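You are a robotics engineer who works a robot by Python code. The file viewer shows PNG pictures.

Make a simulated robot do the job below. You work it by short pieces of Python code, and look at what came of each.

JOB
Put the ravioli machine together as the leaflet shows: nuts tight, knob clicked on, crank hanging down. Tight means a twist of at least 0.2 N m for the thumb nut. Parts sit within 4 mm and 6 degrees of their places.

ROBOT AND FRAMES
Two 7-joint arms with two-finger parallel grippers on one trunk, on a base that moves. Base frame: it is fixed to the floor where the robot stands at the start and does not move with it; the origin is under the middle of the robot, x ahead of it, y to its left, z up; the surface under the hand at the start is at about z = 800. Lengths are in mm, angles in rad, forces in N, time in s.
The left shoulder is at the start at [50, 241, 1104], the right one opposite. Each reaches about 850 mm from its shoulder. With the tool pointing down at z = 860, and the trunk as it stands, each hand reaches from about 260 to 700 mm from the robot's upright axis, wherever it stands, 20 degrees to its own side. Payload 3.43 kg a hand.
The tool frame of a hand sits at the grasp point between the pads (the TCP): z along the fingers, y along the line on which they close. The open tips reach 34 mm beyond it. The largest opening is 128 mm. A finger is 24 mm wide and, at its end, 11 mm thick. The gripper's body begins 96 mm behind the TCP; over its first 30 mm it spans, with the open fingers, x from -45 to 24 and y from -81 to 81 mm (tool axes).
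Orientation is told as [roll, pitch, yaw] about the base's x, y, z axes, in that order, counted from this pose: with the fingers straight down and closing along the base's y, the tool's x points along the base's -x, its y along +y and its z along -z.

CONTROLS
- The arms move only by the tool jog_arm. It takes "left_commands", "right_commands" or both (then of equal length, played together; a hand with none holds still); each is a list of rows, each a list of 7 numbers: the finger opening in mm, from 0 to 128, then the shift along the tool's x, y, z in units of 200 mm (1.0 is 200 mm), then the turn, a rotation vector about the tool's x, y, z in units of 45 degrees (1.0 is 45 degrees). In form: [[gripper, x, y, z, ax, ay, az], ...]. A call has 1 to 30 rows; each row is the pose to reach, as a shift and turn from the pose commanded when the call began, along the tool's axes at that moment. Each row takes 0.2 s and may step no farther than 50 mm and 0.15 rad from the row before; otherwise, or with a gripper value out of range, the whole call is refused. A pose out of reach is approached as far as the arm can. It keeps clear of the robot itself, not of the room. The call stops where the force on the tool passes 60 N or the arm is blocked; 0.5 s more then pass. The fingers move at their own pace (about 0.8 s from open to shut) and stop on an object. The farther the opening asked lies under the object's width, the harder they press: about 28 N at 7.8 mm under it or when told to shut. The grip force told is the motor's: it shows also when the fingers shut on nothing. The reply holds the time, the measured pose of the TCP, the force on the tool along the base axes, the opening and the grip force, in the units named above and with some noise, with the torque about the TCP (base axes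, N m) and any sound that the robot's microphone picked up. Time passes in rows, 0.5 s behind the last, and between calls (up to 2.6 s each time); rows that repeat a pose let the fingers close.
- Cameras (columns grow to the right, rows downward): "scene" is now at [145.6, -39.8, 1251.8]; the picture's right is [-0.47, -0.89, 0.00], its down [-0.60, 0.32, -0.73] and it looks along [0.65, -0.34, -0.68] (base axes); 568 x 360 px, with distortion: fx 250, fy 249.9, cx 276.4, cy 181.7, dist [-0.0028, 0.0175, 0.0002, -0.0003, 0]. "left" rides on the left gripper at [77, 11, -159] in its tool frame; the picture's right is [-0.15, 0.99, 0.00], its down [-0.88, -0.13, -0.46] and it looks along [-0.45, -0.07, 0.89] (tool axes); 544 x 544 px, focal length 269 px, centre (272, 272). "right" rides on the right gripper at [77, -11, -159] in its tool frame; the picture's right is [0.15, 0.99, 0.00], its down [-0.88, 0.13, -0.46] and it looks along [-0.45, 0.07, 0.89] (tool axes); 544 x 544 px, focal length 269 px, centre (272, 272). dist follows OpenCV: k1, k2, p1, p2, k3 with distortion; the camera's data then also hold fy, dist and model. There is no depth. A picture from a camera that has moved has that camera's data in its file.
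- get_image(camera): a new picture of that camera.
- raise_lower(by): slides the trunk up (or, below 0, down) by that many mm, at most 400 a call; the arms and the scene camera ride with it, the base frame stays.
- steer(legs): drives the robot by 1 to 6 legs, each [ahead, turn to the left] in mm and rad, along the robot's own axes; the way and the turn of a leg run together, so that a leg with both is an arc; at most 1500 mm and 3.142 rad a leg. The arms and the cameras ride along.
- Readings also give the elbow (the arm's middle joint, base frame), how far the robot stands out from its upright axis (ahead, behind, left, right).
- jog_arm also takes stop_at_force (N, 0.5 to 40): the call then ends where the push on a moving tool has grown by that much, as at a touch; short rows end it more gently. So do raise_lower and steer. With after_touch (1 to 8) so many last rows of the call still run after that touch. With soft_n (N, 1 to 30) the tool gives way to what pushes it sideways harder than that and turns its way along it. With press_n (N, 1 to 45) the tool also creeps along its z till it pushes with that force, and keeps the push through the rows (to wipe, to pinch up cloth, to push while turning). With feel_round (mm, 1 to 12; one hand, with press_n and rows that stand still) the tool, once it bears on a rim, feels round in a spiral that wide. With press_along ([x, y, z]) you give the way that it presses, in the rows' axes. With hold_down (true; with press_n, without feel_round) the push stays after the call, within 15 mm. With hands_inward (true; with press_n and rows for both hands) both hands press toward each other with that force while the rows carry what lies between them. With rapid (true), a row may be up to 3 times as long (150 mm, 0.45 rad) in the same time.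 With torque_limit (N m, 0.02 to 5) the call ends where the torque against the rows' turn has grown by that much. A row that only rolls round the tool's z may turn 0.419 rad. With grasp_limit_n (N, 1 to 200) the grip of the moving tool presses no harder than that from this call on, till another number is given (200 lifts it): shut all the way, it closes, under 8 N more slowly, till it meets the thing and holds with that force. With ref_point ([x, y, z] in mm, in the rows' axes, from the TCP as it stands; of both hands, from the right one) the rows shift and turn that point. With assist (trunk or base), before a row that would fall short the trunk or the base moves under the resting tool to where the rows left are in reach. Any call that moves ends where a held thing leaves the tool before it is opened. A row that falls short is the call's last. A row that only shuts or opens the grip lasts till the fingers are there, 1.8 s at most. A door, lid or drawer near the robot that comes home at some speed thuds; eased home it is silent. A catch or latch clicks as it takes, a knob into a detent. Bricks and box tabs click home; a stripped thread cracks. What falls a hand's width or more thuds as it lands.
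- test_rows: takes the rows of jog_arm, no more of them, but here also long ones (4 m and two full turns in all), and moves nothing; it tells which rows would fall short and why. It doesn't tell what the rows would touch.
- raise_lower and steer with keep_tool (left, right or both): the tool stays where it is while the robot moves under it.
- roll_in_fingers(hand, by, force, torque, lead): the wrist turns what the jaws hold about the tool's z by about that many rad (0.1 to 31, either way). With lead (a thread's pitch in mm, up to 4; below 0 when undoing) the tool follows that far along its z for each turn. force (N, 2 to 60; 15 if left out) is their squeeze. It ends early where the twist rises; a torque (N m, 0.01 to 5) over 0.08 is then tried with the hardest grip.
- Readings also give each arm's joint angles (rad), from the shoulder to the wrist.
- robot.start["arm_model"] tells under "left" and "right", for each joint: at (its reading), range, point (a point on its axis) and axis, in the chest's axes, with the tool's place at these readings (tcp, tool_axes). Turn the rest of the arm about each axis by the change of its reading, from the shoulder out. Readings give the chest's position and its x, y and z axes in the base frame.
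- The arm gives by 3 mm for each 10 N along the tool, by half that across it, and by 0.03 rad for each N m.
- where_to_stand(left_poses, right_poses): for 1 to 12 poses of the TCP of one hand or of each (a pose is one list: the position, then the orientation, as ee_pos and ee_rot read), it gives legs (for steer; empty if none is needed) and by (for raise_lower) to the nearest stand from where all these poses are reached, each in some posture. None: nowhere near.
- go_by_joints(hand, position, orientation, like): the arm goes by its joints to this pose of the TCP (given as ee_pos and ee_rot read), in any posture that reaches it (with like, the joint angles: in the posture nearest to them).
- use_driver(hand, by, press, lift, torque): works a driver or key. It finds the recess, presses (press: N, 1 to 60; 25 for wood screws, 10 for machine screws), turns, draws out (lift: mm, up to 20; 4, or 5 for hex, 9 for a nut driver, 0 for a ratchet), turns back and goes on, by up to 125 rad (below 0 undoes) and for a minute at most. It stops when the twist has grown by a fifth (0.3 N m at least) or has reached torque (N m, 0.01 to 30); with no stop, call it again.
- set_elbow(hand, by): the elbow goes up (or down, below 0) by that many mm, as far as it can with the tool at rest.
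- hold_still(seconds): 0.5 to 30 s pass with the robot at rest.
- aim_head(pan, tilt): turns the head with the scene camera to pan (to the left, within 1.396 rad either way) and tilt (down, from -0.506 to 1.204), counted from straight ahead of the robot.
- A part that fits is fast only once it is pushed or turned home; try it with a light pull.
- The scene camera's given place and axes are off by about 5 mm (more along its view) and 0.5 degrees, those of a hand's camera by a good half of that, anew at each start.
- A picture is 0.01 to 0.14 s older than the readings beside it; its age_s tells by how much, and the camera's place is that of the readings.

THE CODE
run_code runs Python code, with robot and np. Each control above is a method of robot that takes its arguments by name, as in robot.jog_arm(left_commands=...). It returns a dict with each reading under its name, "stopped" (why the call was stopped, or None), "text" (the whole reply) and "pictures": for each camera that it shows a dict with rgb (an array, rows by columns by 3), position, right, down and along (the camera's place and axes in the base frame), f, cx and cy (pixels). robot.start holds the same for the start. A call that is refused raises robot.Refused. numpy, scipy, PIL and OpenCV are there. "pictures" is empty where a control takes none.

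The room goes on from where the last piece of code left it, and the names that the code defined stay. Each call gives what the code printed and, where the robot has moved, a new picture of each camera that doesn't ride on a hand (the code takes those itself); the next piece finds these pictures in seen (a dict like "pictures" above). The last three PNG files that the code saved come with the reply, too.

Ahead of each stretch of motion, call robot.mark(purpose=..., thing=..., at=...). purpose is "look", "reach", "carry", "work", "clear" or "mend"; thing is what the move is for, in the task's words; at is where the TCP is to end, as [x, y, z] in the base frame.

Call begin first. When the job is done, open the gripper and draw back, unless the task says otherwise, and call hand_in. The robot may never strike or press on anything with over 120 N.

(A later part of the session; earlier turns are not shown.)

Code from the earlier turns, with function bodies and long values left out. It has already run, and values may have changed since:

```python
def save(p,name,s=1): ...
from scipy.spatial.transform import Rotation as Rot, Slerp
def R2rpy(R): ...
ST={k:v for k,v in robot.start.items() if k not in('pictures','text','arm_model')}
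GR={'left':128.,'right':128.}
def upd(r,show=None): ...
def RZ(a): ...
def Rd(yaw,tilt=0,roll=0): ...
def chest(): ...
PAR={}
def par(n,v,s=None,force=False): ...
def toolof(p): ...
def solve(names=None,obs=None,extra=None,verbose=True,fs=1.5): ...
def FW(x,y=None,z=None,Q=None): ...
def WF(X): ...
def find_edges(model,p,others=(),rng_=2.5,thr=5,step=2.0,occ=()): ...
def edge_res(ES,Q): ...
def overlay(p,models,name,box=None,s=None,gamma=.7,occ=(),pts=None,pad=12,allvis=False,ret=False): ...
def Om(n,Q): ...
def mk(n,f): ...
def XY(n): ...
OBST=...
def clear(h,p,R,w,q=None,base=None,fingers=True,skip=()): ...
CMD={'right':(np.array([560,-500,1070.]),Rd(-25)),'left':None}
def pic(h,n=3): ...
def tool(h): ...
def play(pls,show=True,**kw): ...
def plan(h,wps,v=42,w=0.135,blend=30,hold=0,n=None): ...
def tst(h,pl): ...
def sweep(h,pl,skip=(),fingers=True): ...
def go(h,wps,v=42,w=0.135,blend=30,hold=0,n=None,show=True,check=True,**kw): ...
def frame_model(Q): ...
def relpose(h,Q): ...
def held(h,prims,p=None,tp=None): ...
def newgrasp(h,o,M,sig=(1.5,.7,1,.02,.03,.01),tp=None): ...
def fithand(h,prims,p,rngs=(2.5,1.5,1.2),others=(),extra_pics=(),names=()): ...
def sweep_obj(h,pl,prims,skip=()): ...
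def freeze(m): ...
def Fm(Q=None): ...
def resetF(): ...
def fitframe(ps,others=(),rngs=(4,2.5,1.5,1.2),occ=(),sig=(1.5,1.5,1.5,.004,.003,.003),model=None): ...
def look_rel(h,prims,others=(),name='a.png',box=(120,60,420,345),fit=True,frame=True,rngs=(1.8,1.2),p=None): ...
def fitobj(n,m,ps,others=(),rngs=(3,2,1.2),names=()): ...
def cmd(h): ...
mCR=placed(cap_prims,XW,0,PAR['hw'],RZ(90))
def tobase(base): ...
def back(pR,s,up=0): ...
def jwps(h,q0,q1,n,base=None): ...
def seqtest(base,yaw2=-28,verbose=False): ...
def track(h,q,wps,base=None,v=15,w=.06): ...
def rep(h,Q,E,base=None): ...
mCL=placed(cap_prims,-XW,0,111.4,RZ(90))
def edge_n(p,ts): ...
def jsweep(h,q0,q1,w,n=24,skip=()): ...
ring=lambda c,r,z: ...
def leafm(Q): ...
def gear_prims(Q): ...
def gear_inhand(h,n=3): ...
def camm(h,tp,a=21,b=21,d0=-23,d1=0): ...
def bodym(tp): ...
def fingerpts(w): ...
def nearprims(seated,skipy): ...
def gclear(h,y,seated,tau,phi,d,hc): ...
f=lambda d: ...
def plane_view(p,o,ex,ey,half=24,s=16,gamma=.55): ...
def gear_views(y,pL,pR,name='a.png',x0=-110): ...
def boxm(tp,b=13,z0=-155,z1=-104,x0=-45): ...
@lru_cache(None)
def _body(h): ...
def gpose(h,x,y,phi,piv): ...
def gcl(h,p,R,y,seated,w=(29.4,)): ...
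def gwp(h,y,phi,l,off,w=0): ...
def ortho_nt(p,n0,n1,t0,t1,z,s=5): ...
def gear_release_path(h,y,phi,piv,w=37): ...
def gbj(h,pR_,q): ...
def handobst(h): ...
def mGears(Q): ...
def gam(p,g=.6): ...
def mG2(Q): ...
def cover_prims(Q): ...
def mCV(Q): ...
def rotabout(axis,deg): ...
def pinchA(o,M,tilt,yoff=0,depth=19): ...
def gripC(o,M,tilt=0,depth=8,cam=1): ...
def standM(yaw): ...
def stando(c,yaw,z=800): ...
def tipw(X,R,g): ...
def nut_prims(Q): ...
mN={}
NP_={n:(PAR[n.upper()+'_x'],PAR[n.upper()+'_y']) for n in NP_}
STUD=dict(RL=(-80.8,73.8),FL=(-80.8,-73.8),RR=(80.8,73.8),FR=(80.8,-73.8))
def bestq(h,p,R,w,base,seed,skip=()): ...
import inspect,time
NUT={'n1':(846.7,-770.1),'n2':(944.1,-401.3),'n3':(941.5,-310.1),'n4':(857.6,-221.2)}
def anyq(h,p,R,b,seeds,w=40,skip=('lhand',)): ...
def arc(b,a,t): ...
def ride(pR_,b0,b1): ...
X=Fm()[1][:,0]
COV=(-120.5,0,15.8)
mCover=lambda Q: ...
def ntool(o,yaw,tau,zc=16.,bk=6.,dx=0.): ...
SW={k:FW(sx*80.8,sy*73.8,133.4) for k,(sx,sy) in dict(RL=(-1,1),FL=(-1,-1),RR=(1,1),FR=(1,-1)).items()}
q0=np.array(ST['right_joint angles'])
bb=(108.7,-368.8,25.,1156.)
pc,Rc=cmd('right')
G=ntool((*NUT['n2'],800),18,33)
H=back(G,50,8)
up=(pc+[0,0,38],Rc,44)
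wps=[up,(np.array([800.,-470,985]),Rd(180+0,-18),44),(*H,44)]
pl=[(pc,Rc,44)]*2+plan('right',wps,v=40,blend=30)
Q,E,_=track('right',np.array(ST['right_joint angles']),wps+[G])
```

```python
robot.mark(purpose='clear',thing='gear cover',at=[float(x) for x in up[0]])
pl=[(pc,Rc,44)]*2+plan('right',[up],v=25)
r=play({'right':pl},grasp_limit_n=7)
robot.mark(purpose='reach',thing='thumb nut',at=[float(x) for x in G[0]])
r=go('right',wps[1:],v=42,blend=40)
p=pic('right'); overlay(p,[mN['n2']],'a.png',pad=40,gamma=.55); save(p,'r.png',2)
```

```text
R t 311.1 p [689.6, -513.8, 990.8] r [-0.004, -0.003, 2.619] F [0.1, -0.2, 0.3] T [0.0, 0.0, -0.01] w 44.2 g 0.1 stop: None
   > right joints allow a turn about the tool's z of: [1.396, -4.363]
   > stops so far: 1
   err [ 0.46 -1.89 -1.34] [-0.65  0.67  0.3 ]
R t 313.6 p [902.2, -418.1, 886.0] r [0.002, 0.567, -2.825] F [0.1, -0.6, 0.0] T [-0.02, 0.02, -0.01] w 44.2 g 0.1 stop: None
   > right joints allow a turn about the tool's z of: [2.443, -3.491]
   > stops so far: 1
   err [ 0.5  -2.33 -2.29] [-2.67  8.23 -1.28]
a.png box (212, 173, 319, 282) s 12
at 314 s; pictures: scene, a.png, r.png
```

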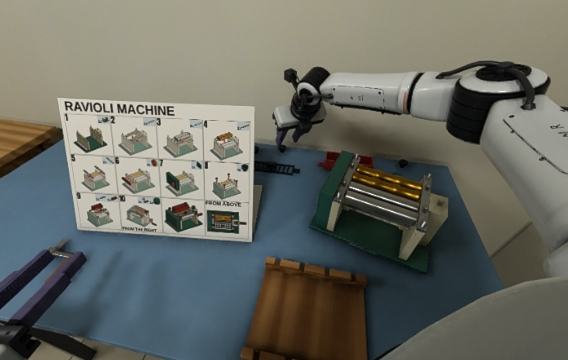

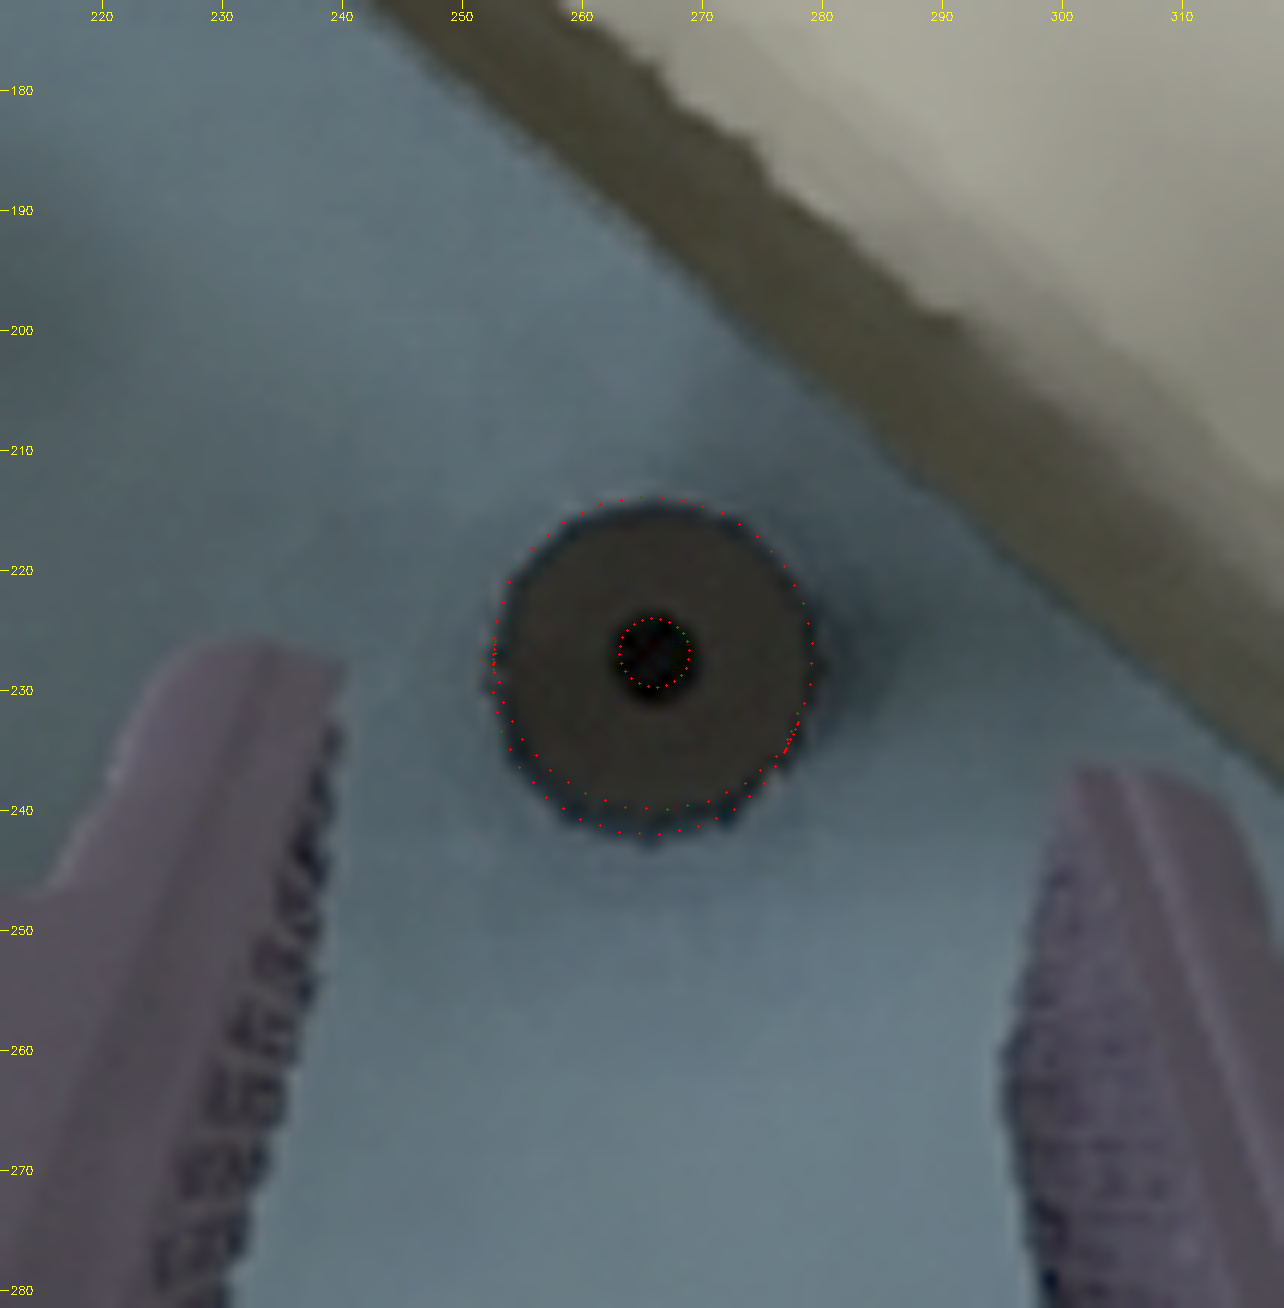

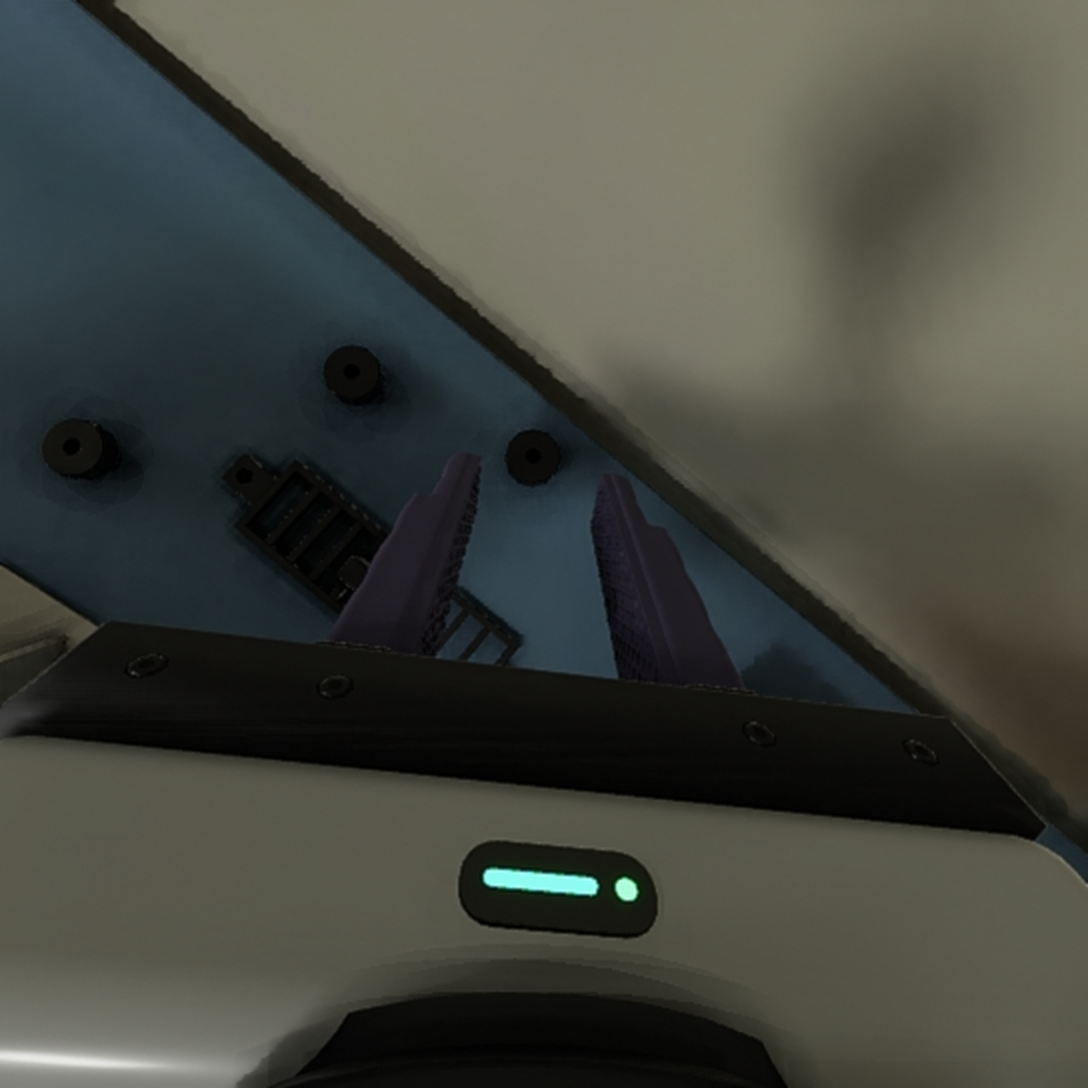

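```python
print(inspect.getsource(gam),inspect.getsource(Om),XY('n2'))
pg=gam(p)
for n in('n2','n3','n4'):
    fitobj(n,mN[n],[pg],rngs=(2.5,1.5)); print(n,Om(n,PAR)[0])
def npos(n): return Om(n,PAR)[0].copy()
def corr(h,pR_,k=.6):
    pa,Ra=tool(h); pc,Rc=cmd(h)
    return pR_[0]+k*(pc-pa),Rot.from_rotvec(k*Rot.from_matrix(Rc@Ra.T).as_rotvec()).as_matrix()@pR_[1]
G=ntool(npos('n2'),18,33); print(G[0],corr('right',G)[0])
```

```text
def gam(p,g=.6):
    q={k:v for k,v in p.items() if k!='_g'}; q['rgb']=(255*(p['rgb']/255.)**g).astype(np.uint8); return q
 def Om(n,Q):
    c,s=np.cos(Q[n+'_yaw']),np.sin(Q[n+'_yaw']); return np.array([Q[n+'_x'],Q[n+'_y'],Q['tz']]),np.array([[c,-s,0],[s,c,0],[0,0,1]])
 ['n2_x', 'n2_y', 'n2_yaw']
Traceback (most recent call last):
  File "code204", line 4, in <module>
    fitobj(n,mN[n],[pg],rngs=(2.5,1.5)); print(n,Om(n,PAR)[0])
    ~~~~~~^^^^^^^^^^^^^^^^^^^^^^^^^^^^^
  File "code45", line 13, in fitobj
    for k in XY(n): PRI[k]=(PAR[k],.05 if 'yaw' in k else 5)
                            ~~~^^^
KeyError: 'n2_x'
at 314 s; pictures: none, as the robot has not moved
```

```python
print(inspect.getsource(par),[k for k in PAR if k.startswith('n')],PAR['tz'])
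for n in NUT:
    par(n+'_x',float(NP_[n][0]),5,True);par(n+'_y',float(NP_[n][1]),5,True);par(n+'_yaw',0.,.01,True)
mN={n:mk(n,nut_prims) for n in NUT}
PAR['uh']=3.4
for n in('n2','n3','n4'):
    fitobj(n,mN[n],[pg],rngs=(2.5,1.5)); print(n,Om(n,PAR)[0])
def npos(n): return Om(n,PAR)[0].copy()
def corr(h,pR_,k=.6):
    pa,Ra=tool(h); pc,Rc=cmd(h)
    return pR_[0]+k*(pc-pa),Rot.from_rotvec(k*Rot.from_matrix(Rc@Ra.T).as_rotvec()).as_matrix()@pR_[1]
G=ntool(npos('n2'),18,33); print(G[0],corr('right',G)[0])
overlay(p,[mN['n3'],mN['n4'],mN['n2']],'a.png',box=(10,150,300,280),gamma=.55)
```

```text
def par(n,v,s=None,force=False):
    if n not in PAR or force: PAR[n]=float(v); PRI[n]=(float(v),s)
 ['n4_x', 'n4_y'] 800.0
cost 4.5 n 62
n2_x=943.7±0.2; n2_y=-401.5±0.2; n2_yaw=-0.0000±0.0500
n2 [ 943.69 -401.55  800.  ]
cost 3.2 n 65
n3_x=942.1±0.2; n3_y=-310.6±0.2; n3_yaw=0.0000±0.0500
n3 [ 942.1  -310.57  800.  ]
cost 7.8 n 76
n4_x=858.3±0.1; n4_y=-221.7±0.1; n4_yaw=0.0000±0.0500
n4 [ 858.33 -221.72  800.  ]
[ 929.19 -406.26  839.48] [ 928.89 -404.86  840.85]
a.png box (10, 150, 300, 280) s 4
at 314 s; pictures: a.png
```

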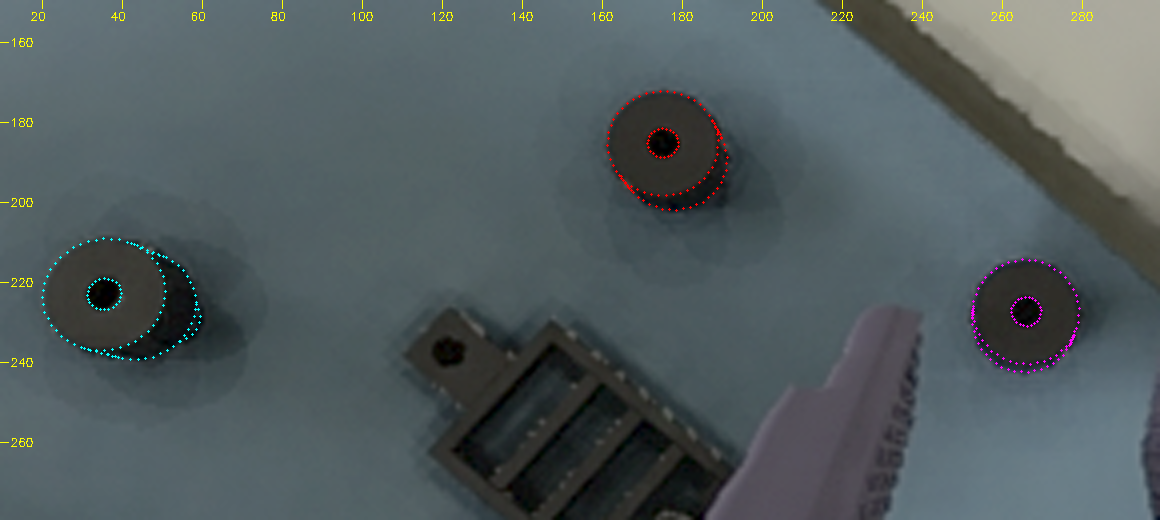

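```python
robot.mark(purpose='reach',thing='thumb nut',at=[float(x) for x in G[0]])
a=corr('right',G)
r=go('right',[(*a,38)],v=18)
p=pic('right'); fitobj('n2',mN['n2'],[gam(p)],rngs=(2,1.2)); o=npos('n2'); tp,tR=tool('right'); print(o,tR.T@(o+[0,0,15.6]-tp))
overlay(p,[mN['n2']],'a.png',pad=30,gamma=.55)
```

```text
R t 314.9 p [928.8, -407.1, 836.0] r [0.004, 0.573, -2.83] F [0.2, 0.3, -0.4] T [-0.03, -0.04, 0.03] w 38.3 g 0.0 stop: None
   > right joints allow a turn about the tool's z of: [2.443, -3.491]
   > stops so far: 1
   err [ 1.21  0.51 -2.63] [-5.19  4.98 -7.51]
cost 3.8 n 50
n2_x=943.9±0.2; n2_y=-400.0±0.2; n2_yaw=0.0000±0.0500
[ 943.88 -400.03  800.  ] [-0.19 -0.02 26.84]
a.png box (221, 201, 315, 295) s 12
at 315 s; pictures: scene, a.png
```

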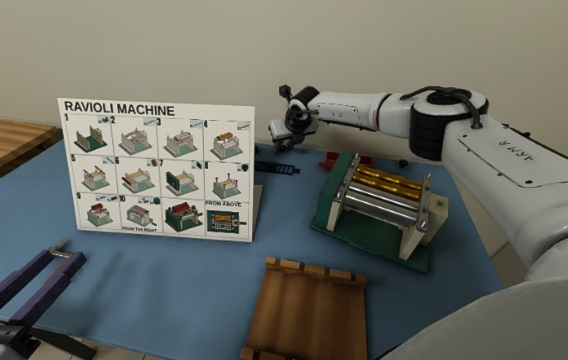

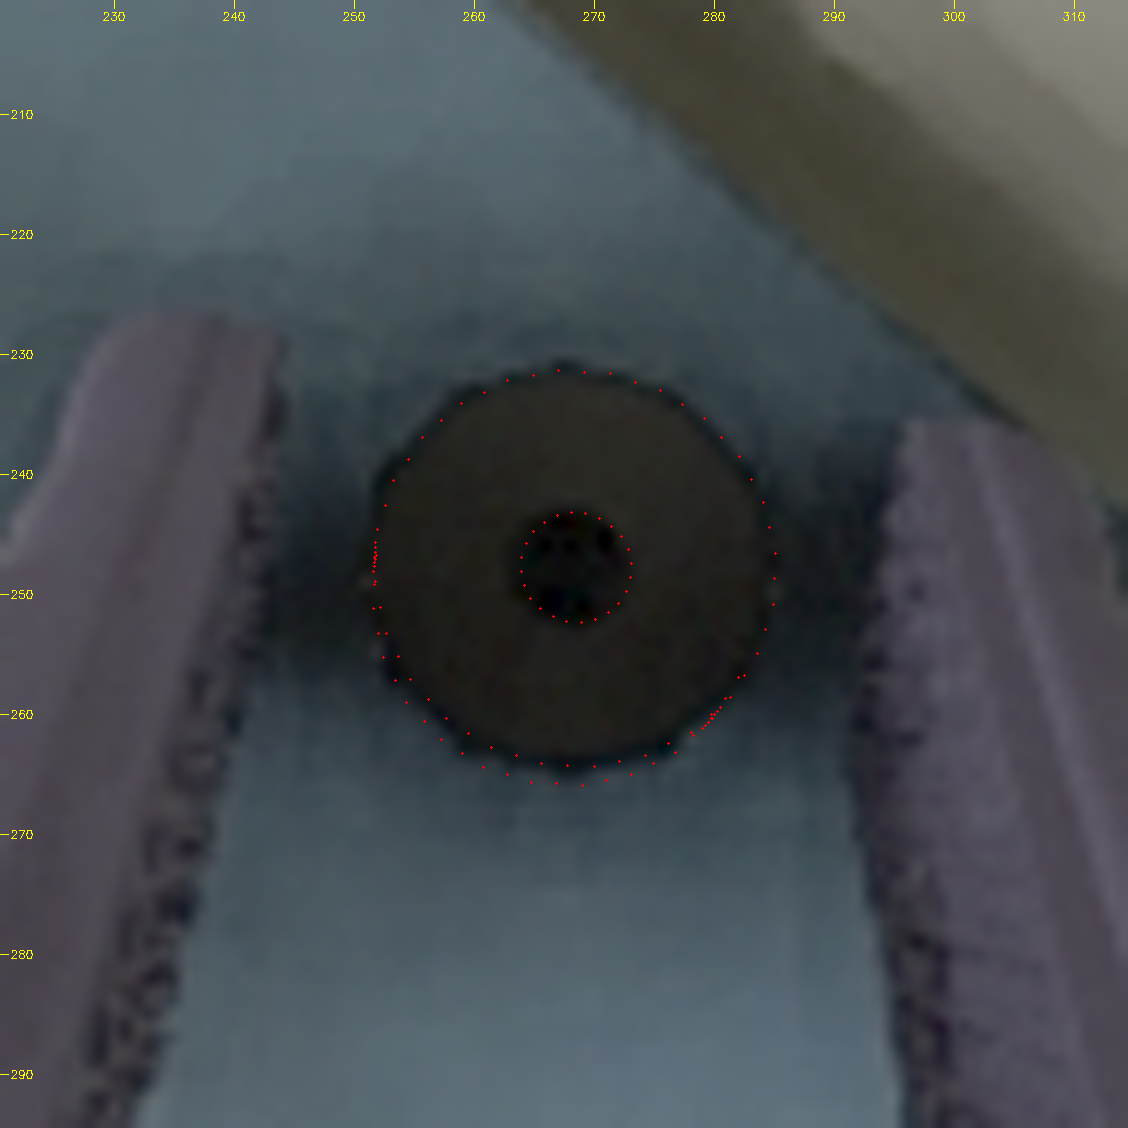

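```python
pc,Rc=cmd('right')
r=play({'right':[(pc,Rc,0)]},grasp_limit_n=7)
p=pic('right'); fitobj('n2',mN['n2'],[gam(p)],rngs=(2,1.2)); o=npos('n2'); tp,tR=tool('right'); print(o,tR.T@(o+[0,0,15.6]-tp))
newgrasp('right',o,np.eye(3),sig=(1,.6,1,.02,.04,.02))
overlay(p,[mN['n2']],'a.png',pad=30,gamma=.55)
def nutpose(o,yaw):
    "tool pose that holds the nut upright with its bottom centre at o, fingers leaning toward yaw"
    t,Mr=relpose('right',PAR); z=Mr[:,2]      # nut axis in tool axes
    R=Rd(180+yaw,-np.degrees(np.arctan2(z[0],-z[2])))
    v=np.cross(R@z,[0,0,1]); R=Rot.from_rotvec(v).as_matrix()@R
    return np.array(o,float)-R@t,R
Hs=nutpose(SW['RR']+[0,0,9],55); print(Hs, R2rpy(Hs[1]))
wps=[(pc+[-8,-3,45],Rc,0),nutpose([830,-520,955],30),nutpose(SW['RR']+[20,20,28],52),Hs]
pl=plan('right',wps,v=42,blend=35)
Q,E,_=track('right',np.array(ST['right_joint angles']),wps); print(rep('right',Q,E))
print(f(sweep('right',pl[1:])),f(sweep_obj('right',pl[1:],nut_prims)),tst('right',pl),len(pl))
```

```text
R t 316.4 p [928.5, -407.4, 836.0] r [0.005, 0.575, -2.824] F [0.2, 1.3, -0.2] T [-0.01, 0.0, 0.01] w 24.4 g 7.9 stop: None
   > right joints allow a turn about the tool's z of: [2.443, -3.491]
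   > stops so far: 1
   err [ 0.06 -0.99 -3.25] [-5.28  5.98 -2.92]
cost 3.6 n 47
n2_x=943.2±0.2; n2_y=-401.3±0.2; n2_yaw=0.0000±0.0500
[ 943.2 -401.3  800. ] [ 0.62 -0.03 26.6 ]
a.png box (222, 200, 314, 295) s 12
(array([ 653.36, -721.36,  980.  ]), array([[ 0.48,  0.82,  0.31],
       [ 0.69, -0.57,  0.44],
       [ 0.54,  0.  , -0.84]])) [ 0.    0.57 -2.18]
end [ 1.87  1.98 -1.67  1.78 -1.27  1.34 -0.74] elb [ 288. -874. 1120.] marg 0.58 maxstep 0.07 min|j6| 0.77 maxj2 1.98 err 0.0
{'frame': 12.2, 'wall': 37.8, 'table': 44.9, 'r4': 31.0, 'capR': 25.5, 'capL': 42.3, 'cover': 37.0} {'frame': 9.6, 'wall': 43.0, 'table': 42.4, 'r4': 27.8, 'capR': 23.0, 'capL': 42.2, 'cover': 37.5} every row is in reach 14
at 316 s; pictures: scene, a.png
```

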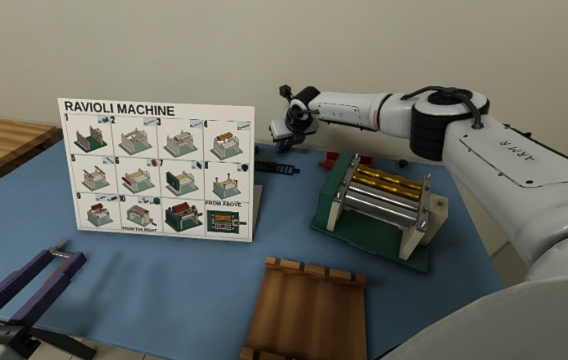

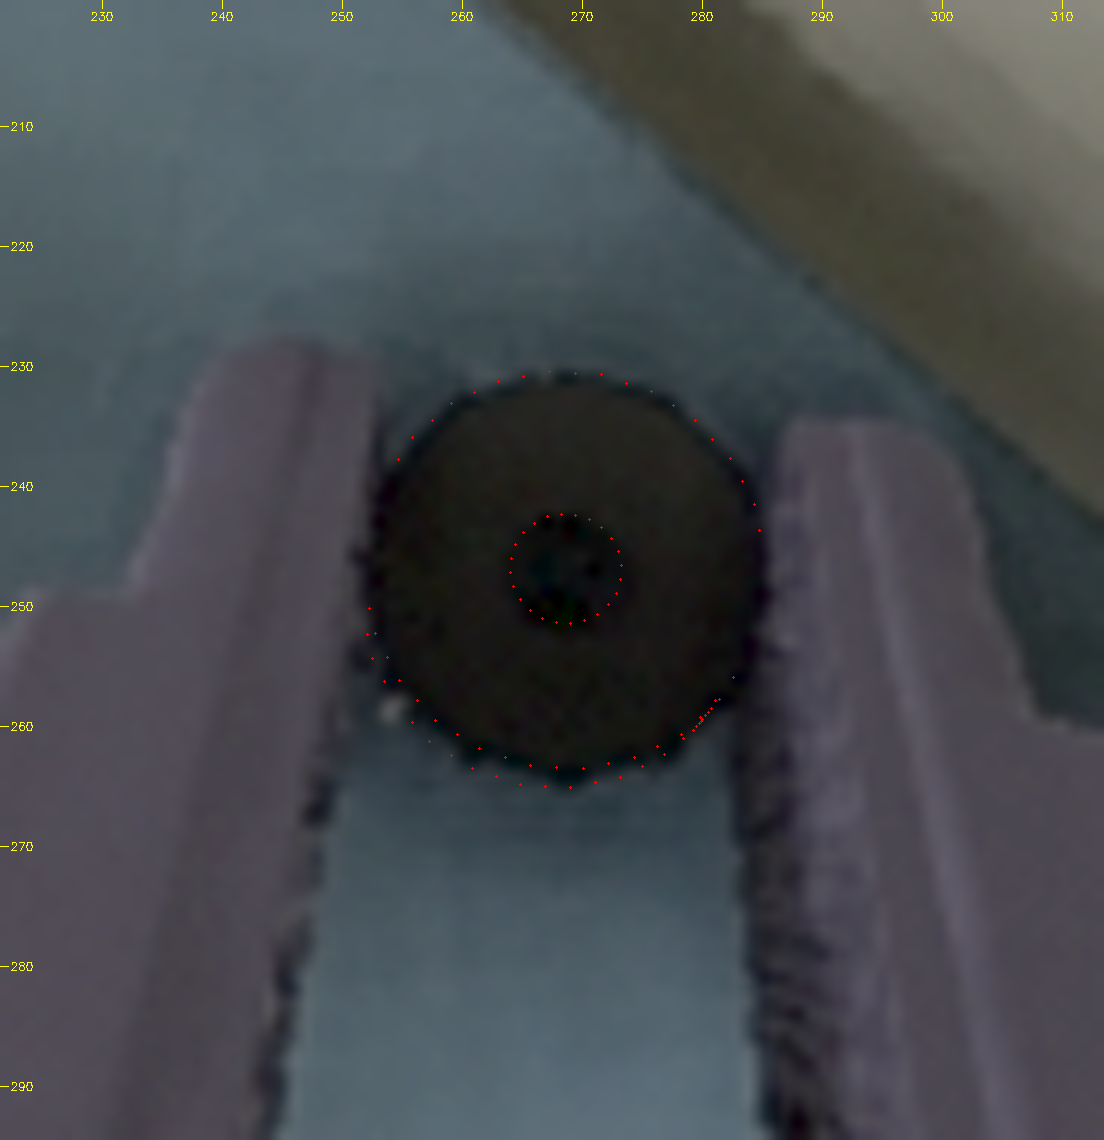

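```python
robot.mark(purpose='carry',thing='thumb nut',at=[float(x) for x in nutpose(SW['RR'],55)[0]])
r=play({'right':pl},grasp_limit_n=20)
OTH=[mCL,mCR,mCover]+[m for m in (OBST[k] for k in('r1','r2','r3','r4'))]
def looknut(s,name='a.png',p=None,fit=True,box=(190,130,350,300)):
    p=p or pic('right'); resetF(); pg=gam(p)
    m=fithand('right',nut_prims,pg,rngs=(1.8,1.2)) if fit else held('right',nut_prims,p)
    fitframe([p],[freeze(m),*OTH])
    o,M,_=m(PAR); d=WF(o)-[*STUD[s],133.4]; print('nut rel. stud (frame axes)',d,'axis',(Fm()[1].T@M[:,2]).round(3))
    if name: overlay(p,[frame_model,m,*OTH[:3]],name,box=box,gamma=.55)
    return p,Fm()[1]@d
p,d=looknut('RR'); save(p,'r.png',2)
```

```text
R t 319.6 p [652.1, -723.1, 978.6] r [-0.001, 0.572, -2.182] F [0.5, -0.2, -1.1] T [0.01, 0.0, 0.01] w 23.8 g 18.8 stop: None
   > right joints allow a turn about the tool's z of: [3.84, -2.269]
   > stops so far: 1
   err [0.68 1.11 0.28] [ 0.02  5.55 -2.7 ]
cost 4.1 n 54
H_x=0.0±0.6; H_y=0.0±0.3; H_z=-0.4±0.9; H_r0=-0.0011±0.0175; H_r1=0.0111±0.0257; H_r2=-0.0007±0.0190
frame shift [ 0.82  0.85  0.27  1.28 -0.3   0.79] med res [(328, np.float64(0.25))]
nut rel. stud (frame axes) [ 0.21 -0.51  9.38] axis [0.01 0.   1.  ]
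a.png box (190, 130, 350, 300) s 8
at 320 s; pictures: scene, a.png, r.png
```

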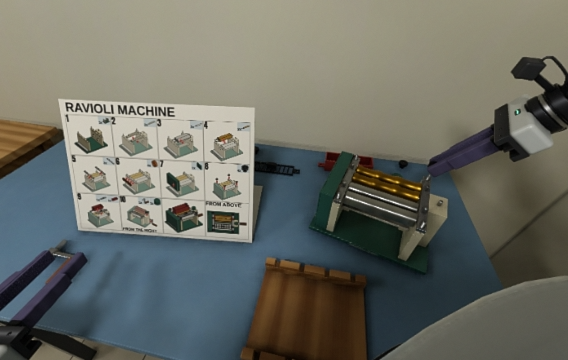

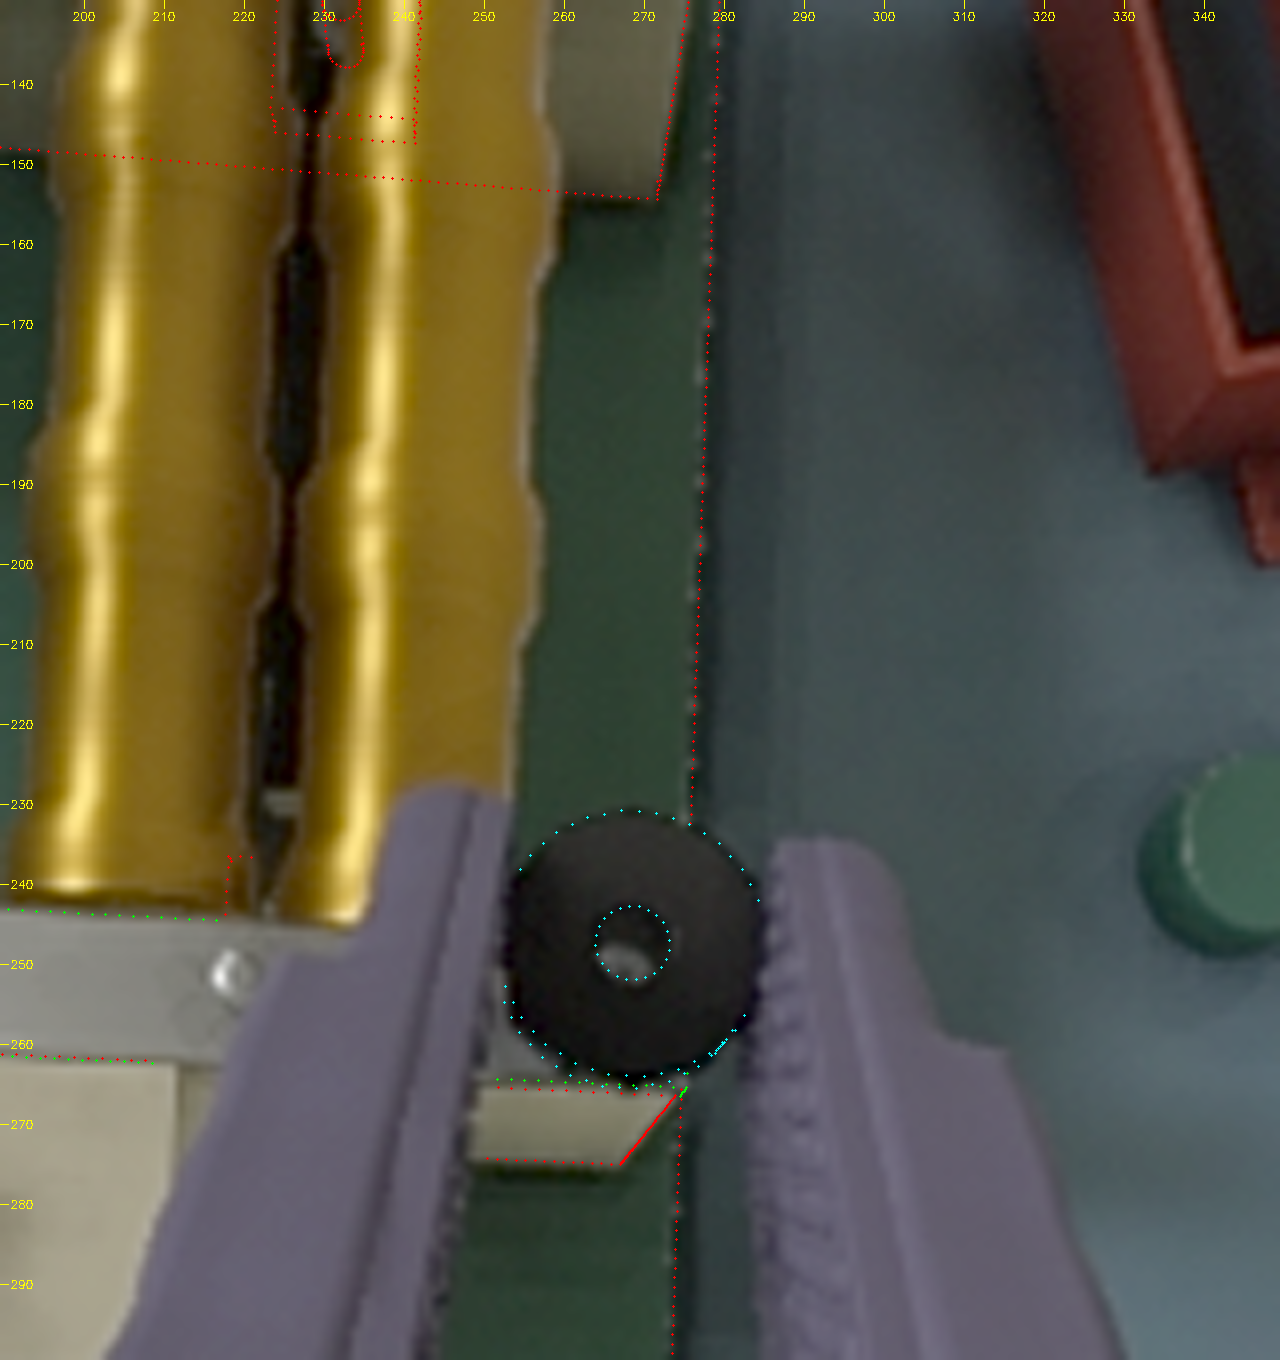

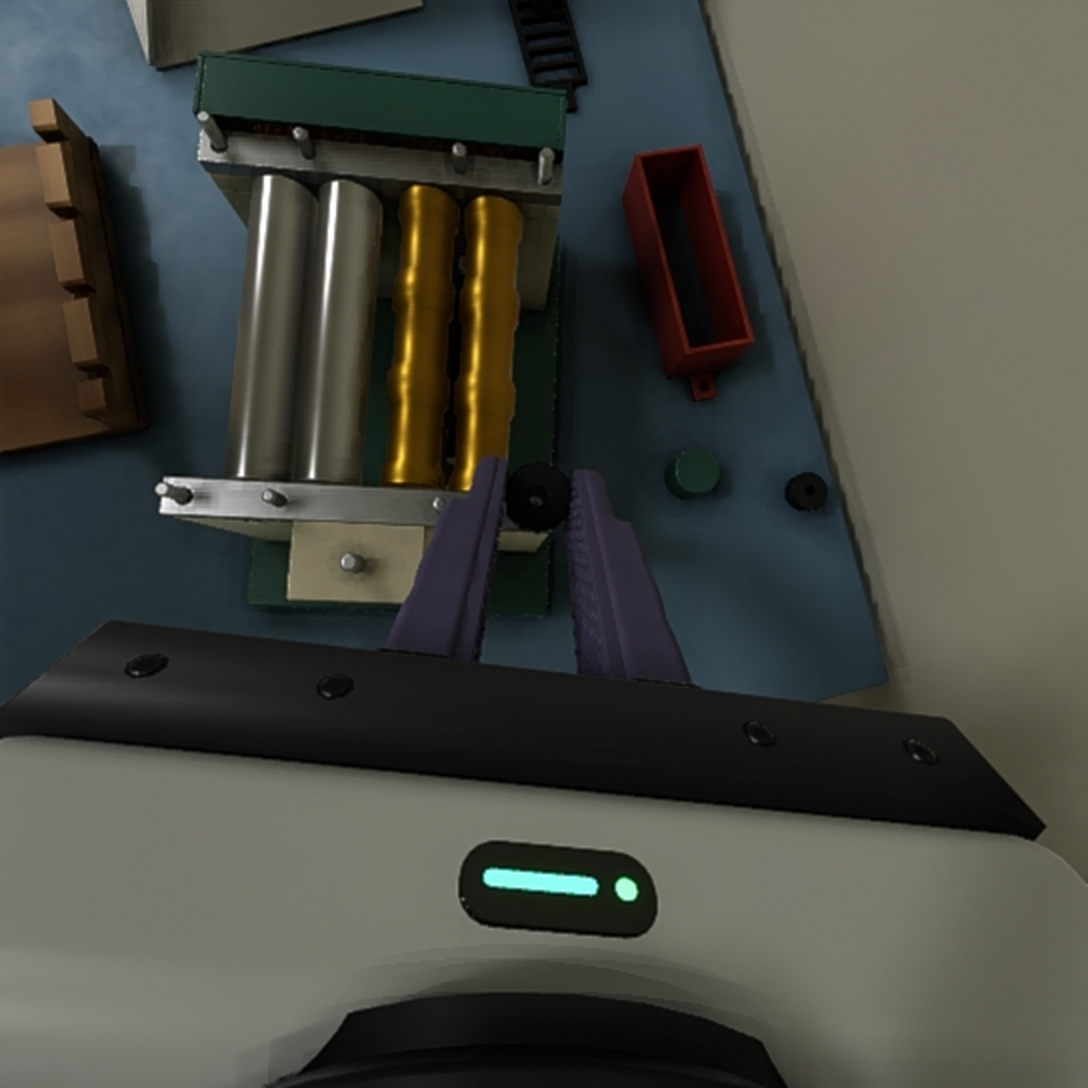

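```python
pc,Rc=cmd('right'); z0=tool('right')[0][2]
dl=np.array([-d[0],-d[1],0])
pl=plan('right',[(pc+dl+[0,0,-6],Rc),(pc+dl+[0,0,-19],Rc)],v=2.5,blend=1)
r=play({'right':pl},stop_at_force=2.5)
print('sank',z0-tool('right')[0][2])
p,d=looknut('RR',box=(225,200,315,290))
```

```text
R t 322.1 p [652.0, -722.6, 960.9] r [-0.001, 0.571, -2.182] F [0.7, 0.6, 1.2] T [-0.02, -0.02, 0.04] w 23.8 g 18.6 stop: stopped in row 10 (right hand): the force on the tool changed by as much as was asked; the commanded pose now lies on the row's line, as far along as the tool got
   > right joints allow a turn about the tool's z of: [3.84, -2.269]
   > stops so far: 1
   > stopped in row 10 (right hand): the force on the tool changed by as much as was asked; the commanded pose now lies on the row's line, as far along as the tool got
sank 17.493629598377083
cost 2.5 n 51
H_x=0.0±0.6; H_y=0.2±0.3; H_z=-0.3±0.9; H_r0=-0.0031±0.0178; H_r1=-0.0028±0.0268; H_r2=-0.0020±0.0191
frame shift [ 0.09 -0.35  1.19  1.57  0.96  1.86] med res [(346, np.float64(0.28))]
nut rel. stud (frame axes) [-0.04 -0.71 -9.08] axis [-0.01  0.    1.  ]
a.png box (225, 200, 315, 290) s 12
at 322 s; pictures: scene, a.png
```

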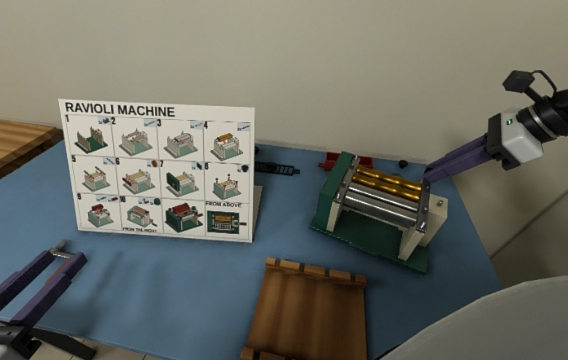

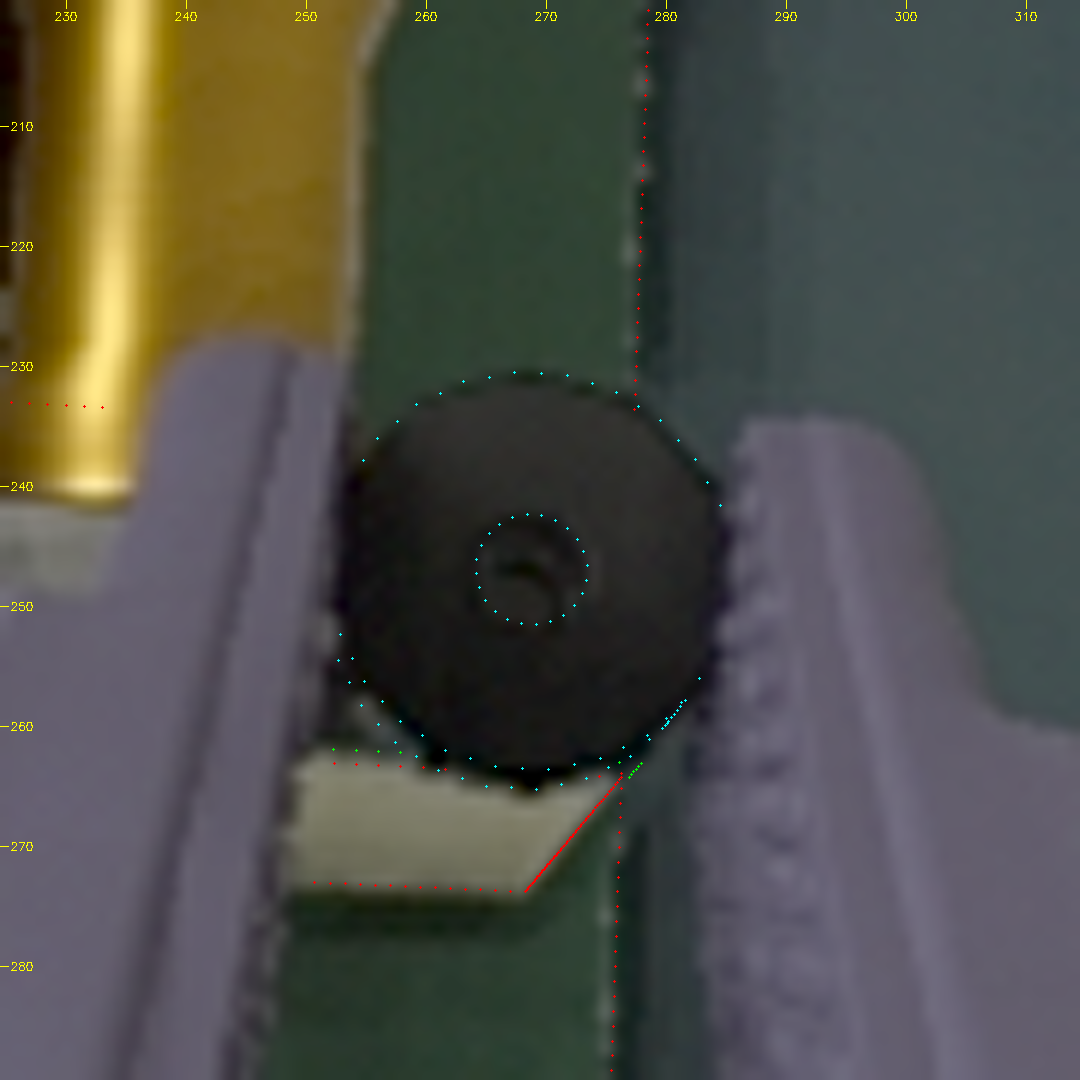

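```python
def upright(s,yaw,ztip=133.5,g=35):
    ax=FW(*STUD[s],ztip); R=Rd(180+yaw); T=(ax+[0,0,34],R)
    pc,Rc=cmd('right'); c=FW(*STUD[s],140.)
    l0=Rc.T@(c-pc); l1=R.T@(c-T[0]); sl=Slerp([0,1],Rot.from_matrix([Rc,R])); wp=[]
    for u in np.linspace(0,1,6)[1:]:
        Ru=sl(u).as_matrix(); wp.append((c-Ru@(l0*(1-u)+l1*u),Ru,g))
    return [(pc,Rc,g)]*2+plan('right',wp,v=30,w=.135,blend=1),T
pl,T=upright('RR',55)
print(f(sweep('right',pl)),tst('right',pl),len(pl))
robot.mark(purpose='reach',thing='thumb nut',at=[float(x) for x in T[0]])
r=play({'right':pl},grasp_limit_n=200)
par('nz',124.4,2,True);par('nx',0,1,True);par('ny',0,1,True)
def nut_on(s): return lambda Q:(Fm(Q)[0]+Fm(Q)[1]@np.array([STUD[s][0]+Q['nx'],STUD[s][1]+Q['ny'],Q['nz']]),Fm(Q)[1],nut_prims(Q))
def lookup(s,z=124.4,name='a.png',p=None):
    p=p or pic('right'); resetF(); par('nz',z,2,True);par('nx',0,.4,True);par('ny',0,.4,True); m=nut_on(s)
    fitframe([p],[m,*OTH]); pg=gam(p)
    for rg in(3,1.5):
        ES=[find_edges(m,pg,OTH,rng_=rg)]; solve(['nx','ny','nz'],obs=[],extra=lambda Q:edge_res(ES,Q),fs=.8,verbose=rg<2)
    tp,tR=toolof(p); c=FW(*STUD[s],PAR['nz']+15.6); print('disc centre in tool',tR.T@(c-tp),'tool z',tR[:,2].round(3))
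    if name: overlay(p,[frame_model,m,*OTH[:3]],name,box=(215,195,325,305),gamma=.55)
    return p,tR@((tR.T@(c-tp))*[1,1,0])
p,d=lookup('RR')
```

```text
{'frame': 14.0, 'r3': 22.1, 'r4': 12.8, 'capR': 6.3} every row is in reach 8
R t 324.6 p [663.0, -711.2, 968.0] r [0.005, 0.002, -2.182] F [0.6, -0.1, 0.0] T [-0.01, 0.0, -0.01] w 34.8 g 0.0 stop: None
   > right joints allow a turn about the tool's z of: [3.316, -2.443]
   > stops so far: 1
   err [ 1.62  0.29 -0.25] [-0.85 -5.7  -3.67]
frame shift [ 0.13  0.04  0.13 -0.95 -0.13  2.33] med res [(303, np.float64(0.2))]
cost 4.9 n 58
nx=-0.2±0.3; ny=-0.3±0.1; nz=124.7±0.8
disc centre in tool [-1.13 -1.64 28.09] tool z [ 0.01 -0.   -1.  ]
a.png box (215, 195, 325, 305) s 12
at 325 s; pictures: scene, a.png
```

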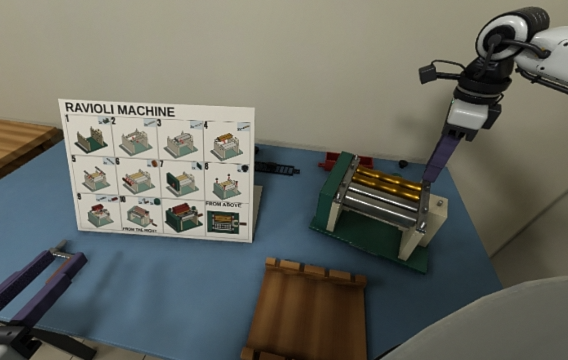

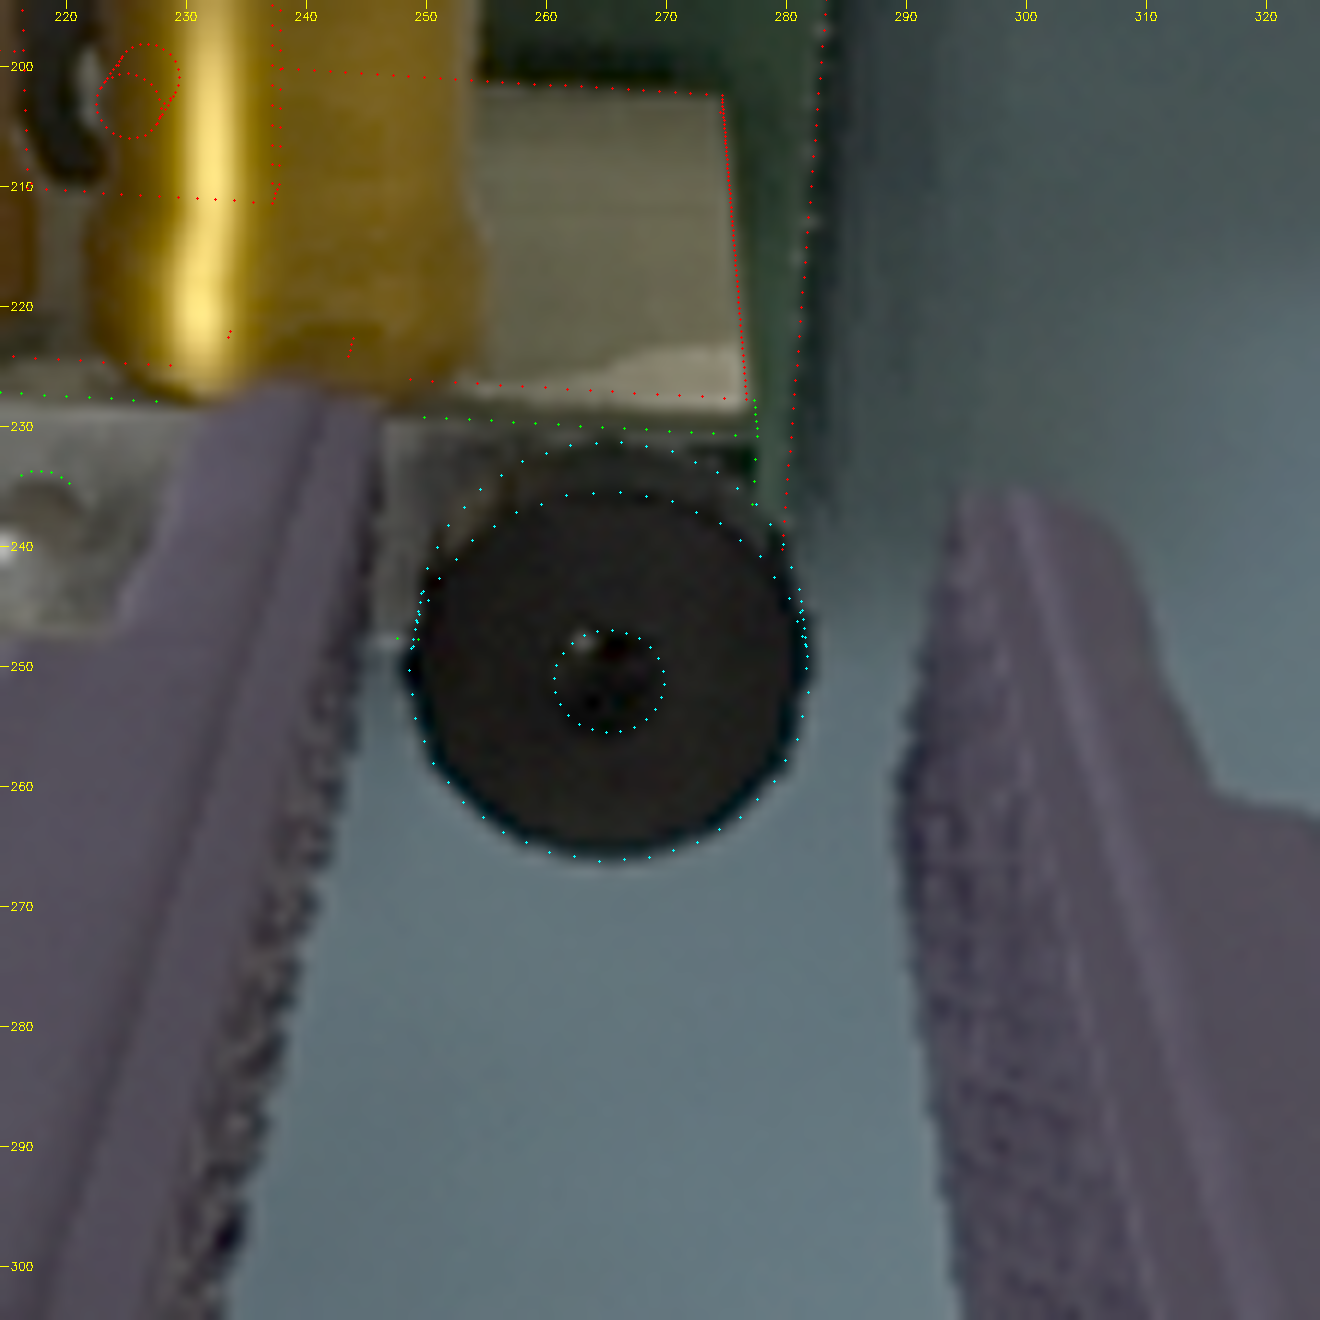

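```python
pc,Rc=cmd('right'); print(d)
r=play({'right':[(pc+d*.85,Rc,35)]})
p,d=lookup('RR',124.7,name=None); print(d)
```

```text
[-1.99  0.02 -0.01]
R t 325.1 p [660.6, -711.4, 968.8] r [0.005, 0.004, -2.18] F [0.2, -1.0, 0.3] T [0.02, 0.04, 0.01] w 34.8 g 0.0 stop: None
   > right joints allow a turn about the tool's z of: [3.316, -2.443]
   > stops so far: 1
   err [ 0.27 -0.61 -0.27] [-2.16 -6.37 -1.6 ]
frame shift [-0.7  -1.14  0.09 -0.18  0.03  0.82] med res [(287, np.float64(0.19))]
cost 5.8 n 57
nx=-0.1±0.3; ny=-0.4±0.2; nz=124.9±0.8
disc centre in tool [ 0.04  0.36 27.85] tool z [ 0.01 -0.   -1.  ]
[ 0.32 -0.17  0.  ]
at 325 s; pictures: scene
```

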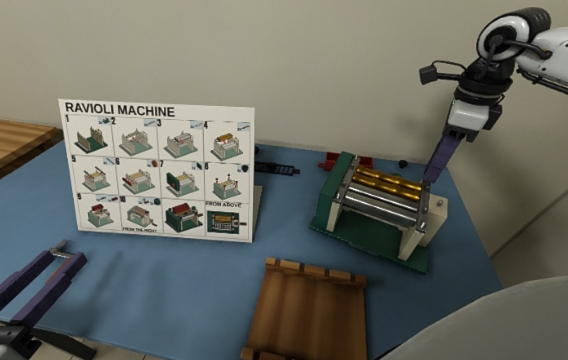

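```python
robot.mark(purpose='work',thing='thumb nut',at=[float(x) for x in tool('right')[0]-[0,0,5]])
r=robot.roll_in_fingers(hand='right',by=31,force=15,torque=0.3,lead=1.0)
upd(r,'right'); CMD['right']=None; GR['right']=ST['right_width']; print(r['text'])
p,d=lookup('RR',121); save(p,'r.png',2)
```

```text
R t 385.5 p [660.4, -711.2, 965.1] r [0.001, 0.006, 1.122] F [1.2, -0.6, 0.3] T [-0.03, 0.01, -0.04] w 37.9 g 0.1 stop: None
   > stops so far: 1
   > fingers rolled: 18.675
   > strokes: 7
time: 385.5
left_ee_pos: [489.0, 24.3, 896.4]
left_ee_rot: [0.019, 1.393, 3.044]
left_contact_force: [-0.1, 0.8, -0.3]
left_mean force: [0.13, 0.01, 0.0]
left_wrist_torque: [-0.04, 0.04, 0.0]
left_width: 50.0
left_grasp_force: 0.0
left_joint angles: [1.328, 1.178, -2.101, 2.051, -1.126, -0.621, -0.745]
left_elbow: [49.9, 180.0, 1114.2]
right_ee_pos: [660.4, -711.2, 965.1]
right_ee_rot: [0.001, 0.006, 1.122]
right_contact_force: [1.2, -0.6, 0.3]
right_mean force: [-0.02, 0.38, -0.12]
right_wrist_torque: [-0.03, 0.01, -0.04]
right_width: 37.9
right_grasp_force: 0.1
right_joint angles: [0.52, 1.662, -0.454, 1.705, -1.487, 1.632, 2.552]
right_elbow: [392.3, -845.5, 1183.2]
trunk travel left (down, up): [-326.0, 75.0]
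robot x, y, heading: [110.9, -367.0, 0.435]
stands out: [560.0, 280.0, 590.0, 623.0]
chest position: [109.2, -369.2, 1156.1]
chest axes: [[0.9062, 0.4229, 0.0], [-0.4229, 0.9062, 0.0], [0.0, 0.0, 1.0]]
head pan, tilt: [-0.483, 0.752]
stops so far: 1
fingers rolled: 18.675
strokes: 7
frame shift [ 0.15  0.3   1.16 -2.9   3.15  0.17] med res [(564, np.float64(0.26))]
cost 5.2 n 63
nx=0.2±0.3; ny=0.0±0.2; nz=121.8±0.9
disc centre in tool [-0.53  0.1  27.18] tool z [-0.   -0.01 -1.  ]
a.png box (215, 195, 325, 305) s 12
at 386 s; pictures: scene, a.png, r.png
```

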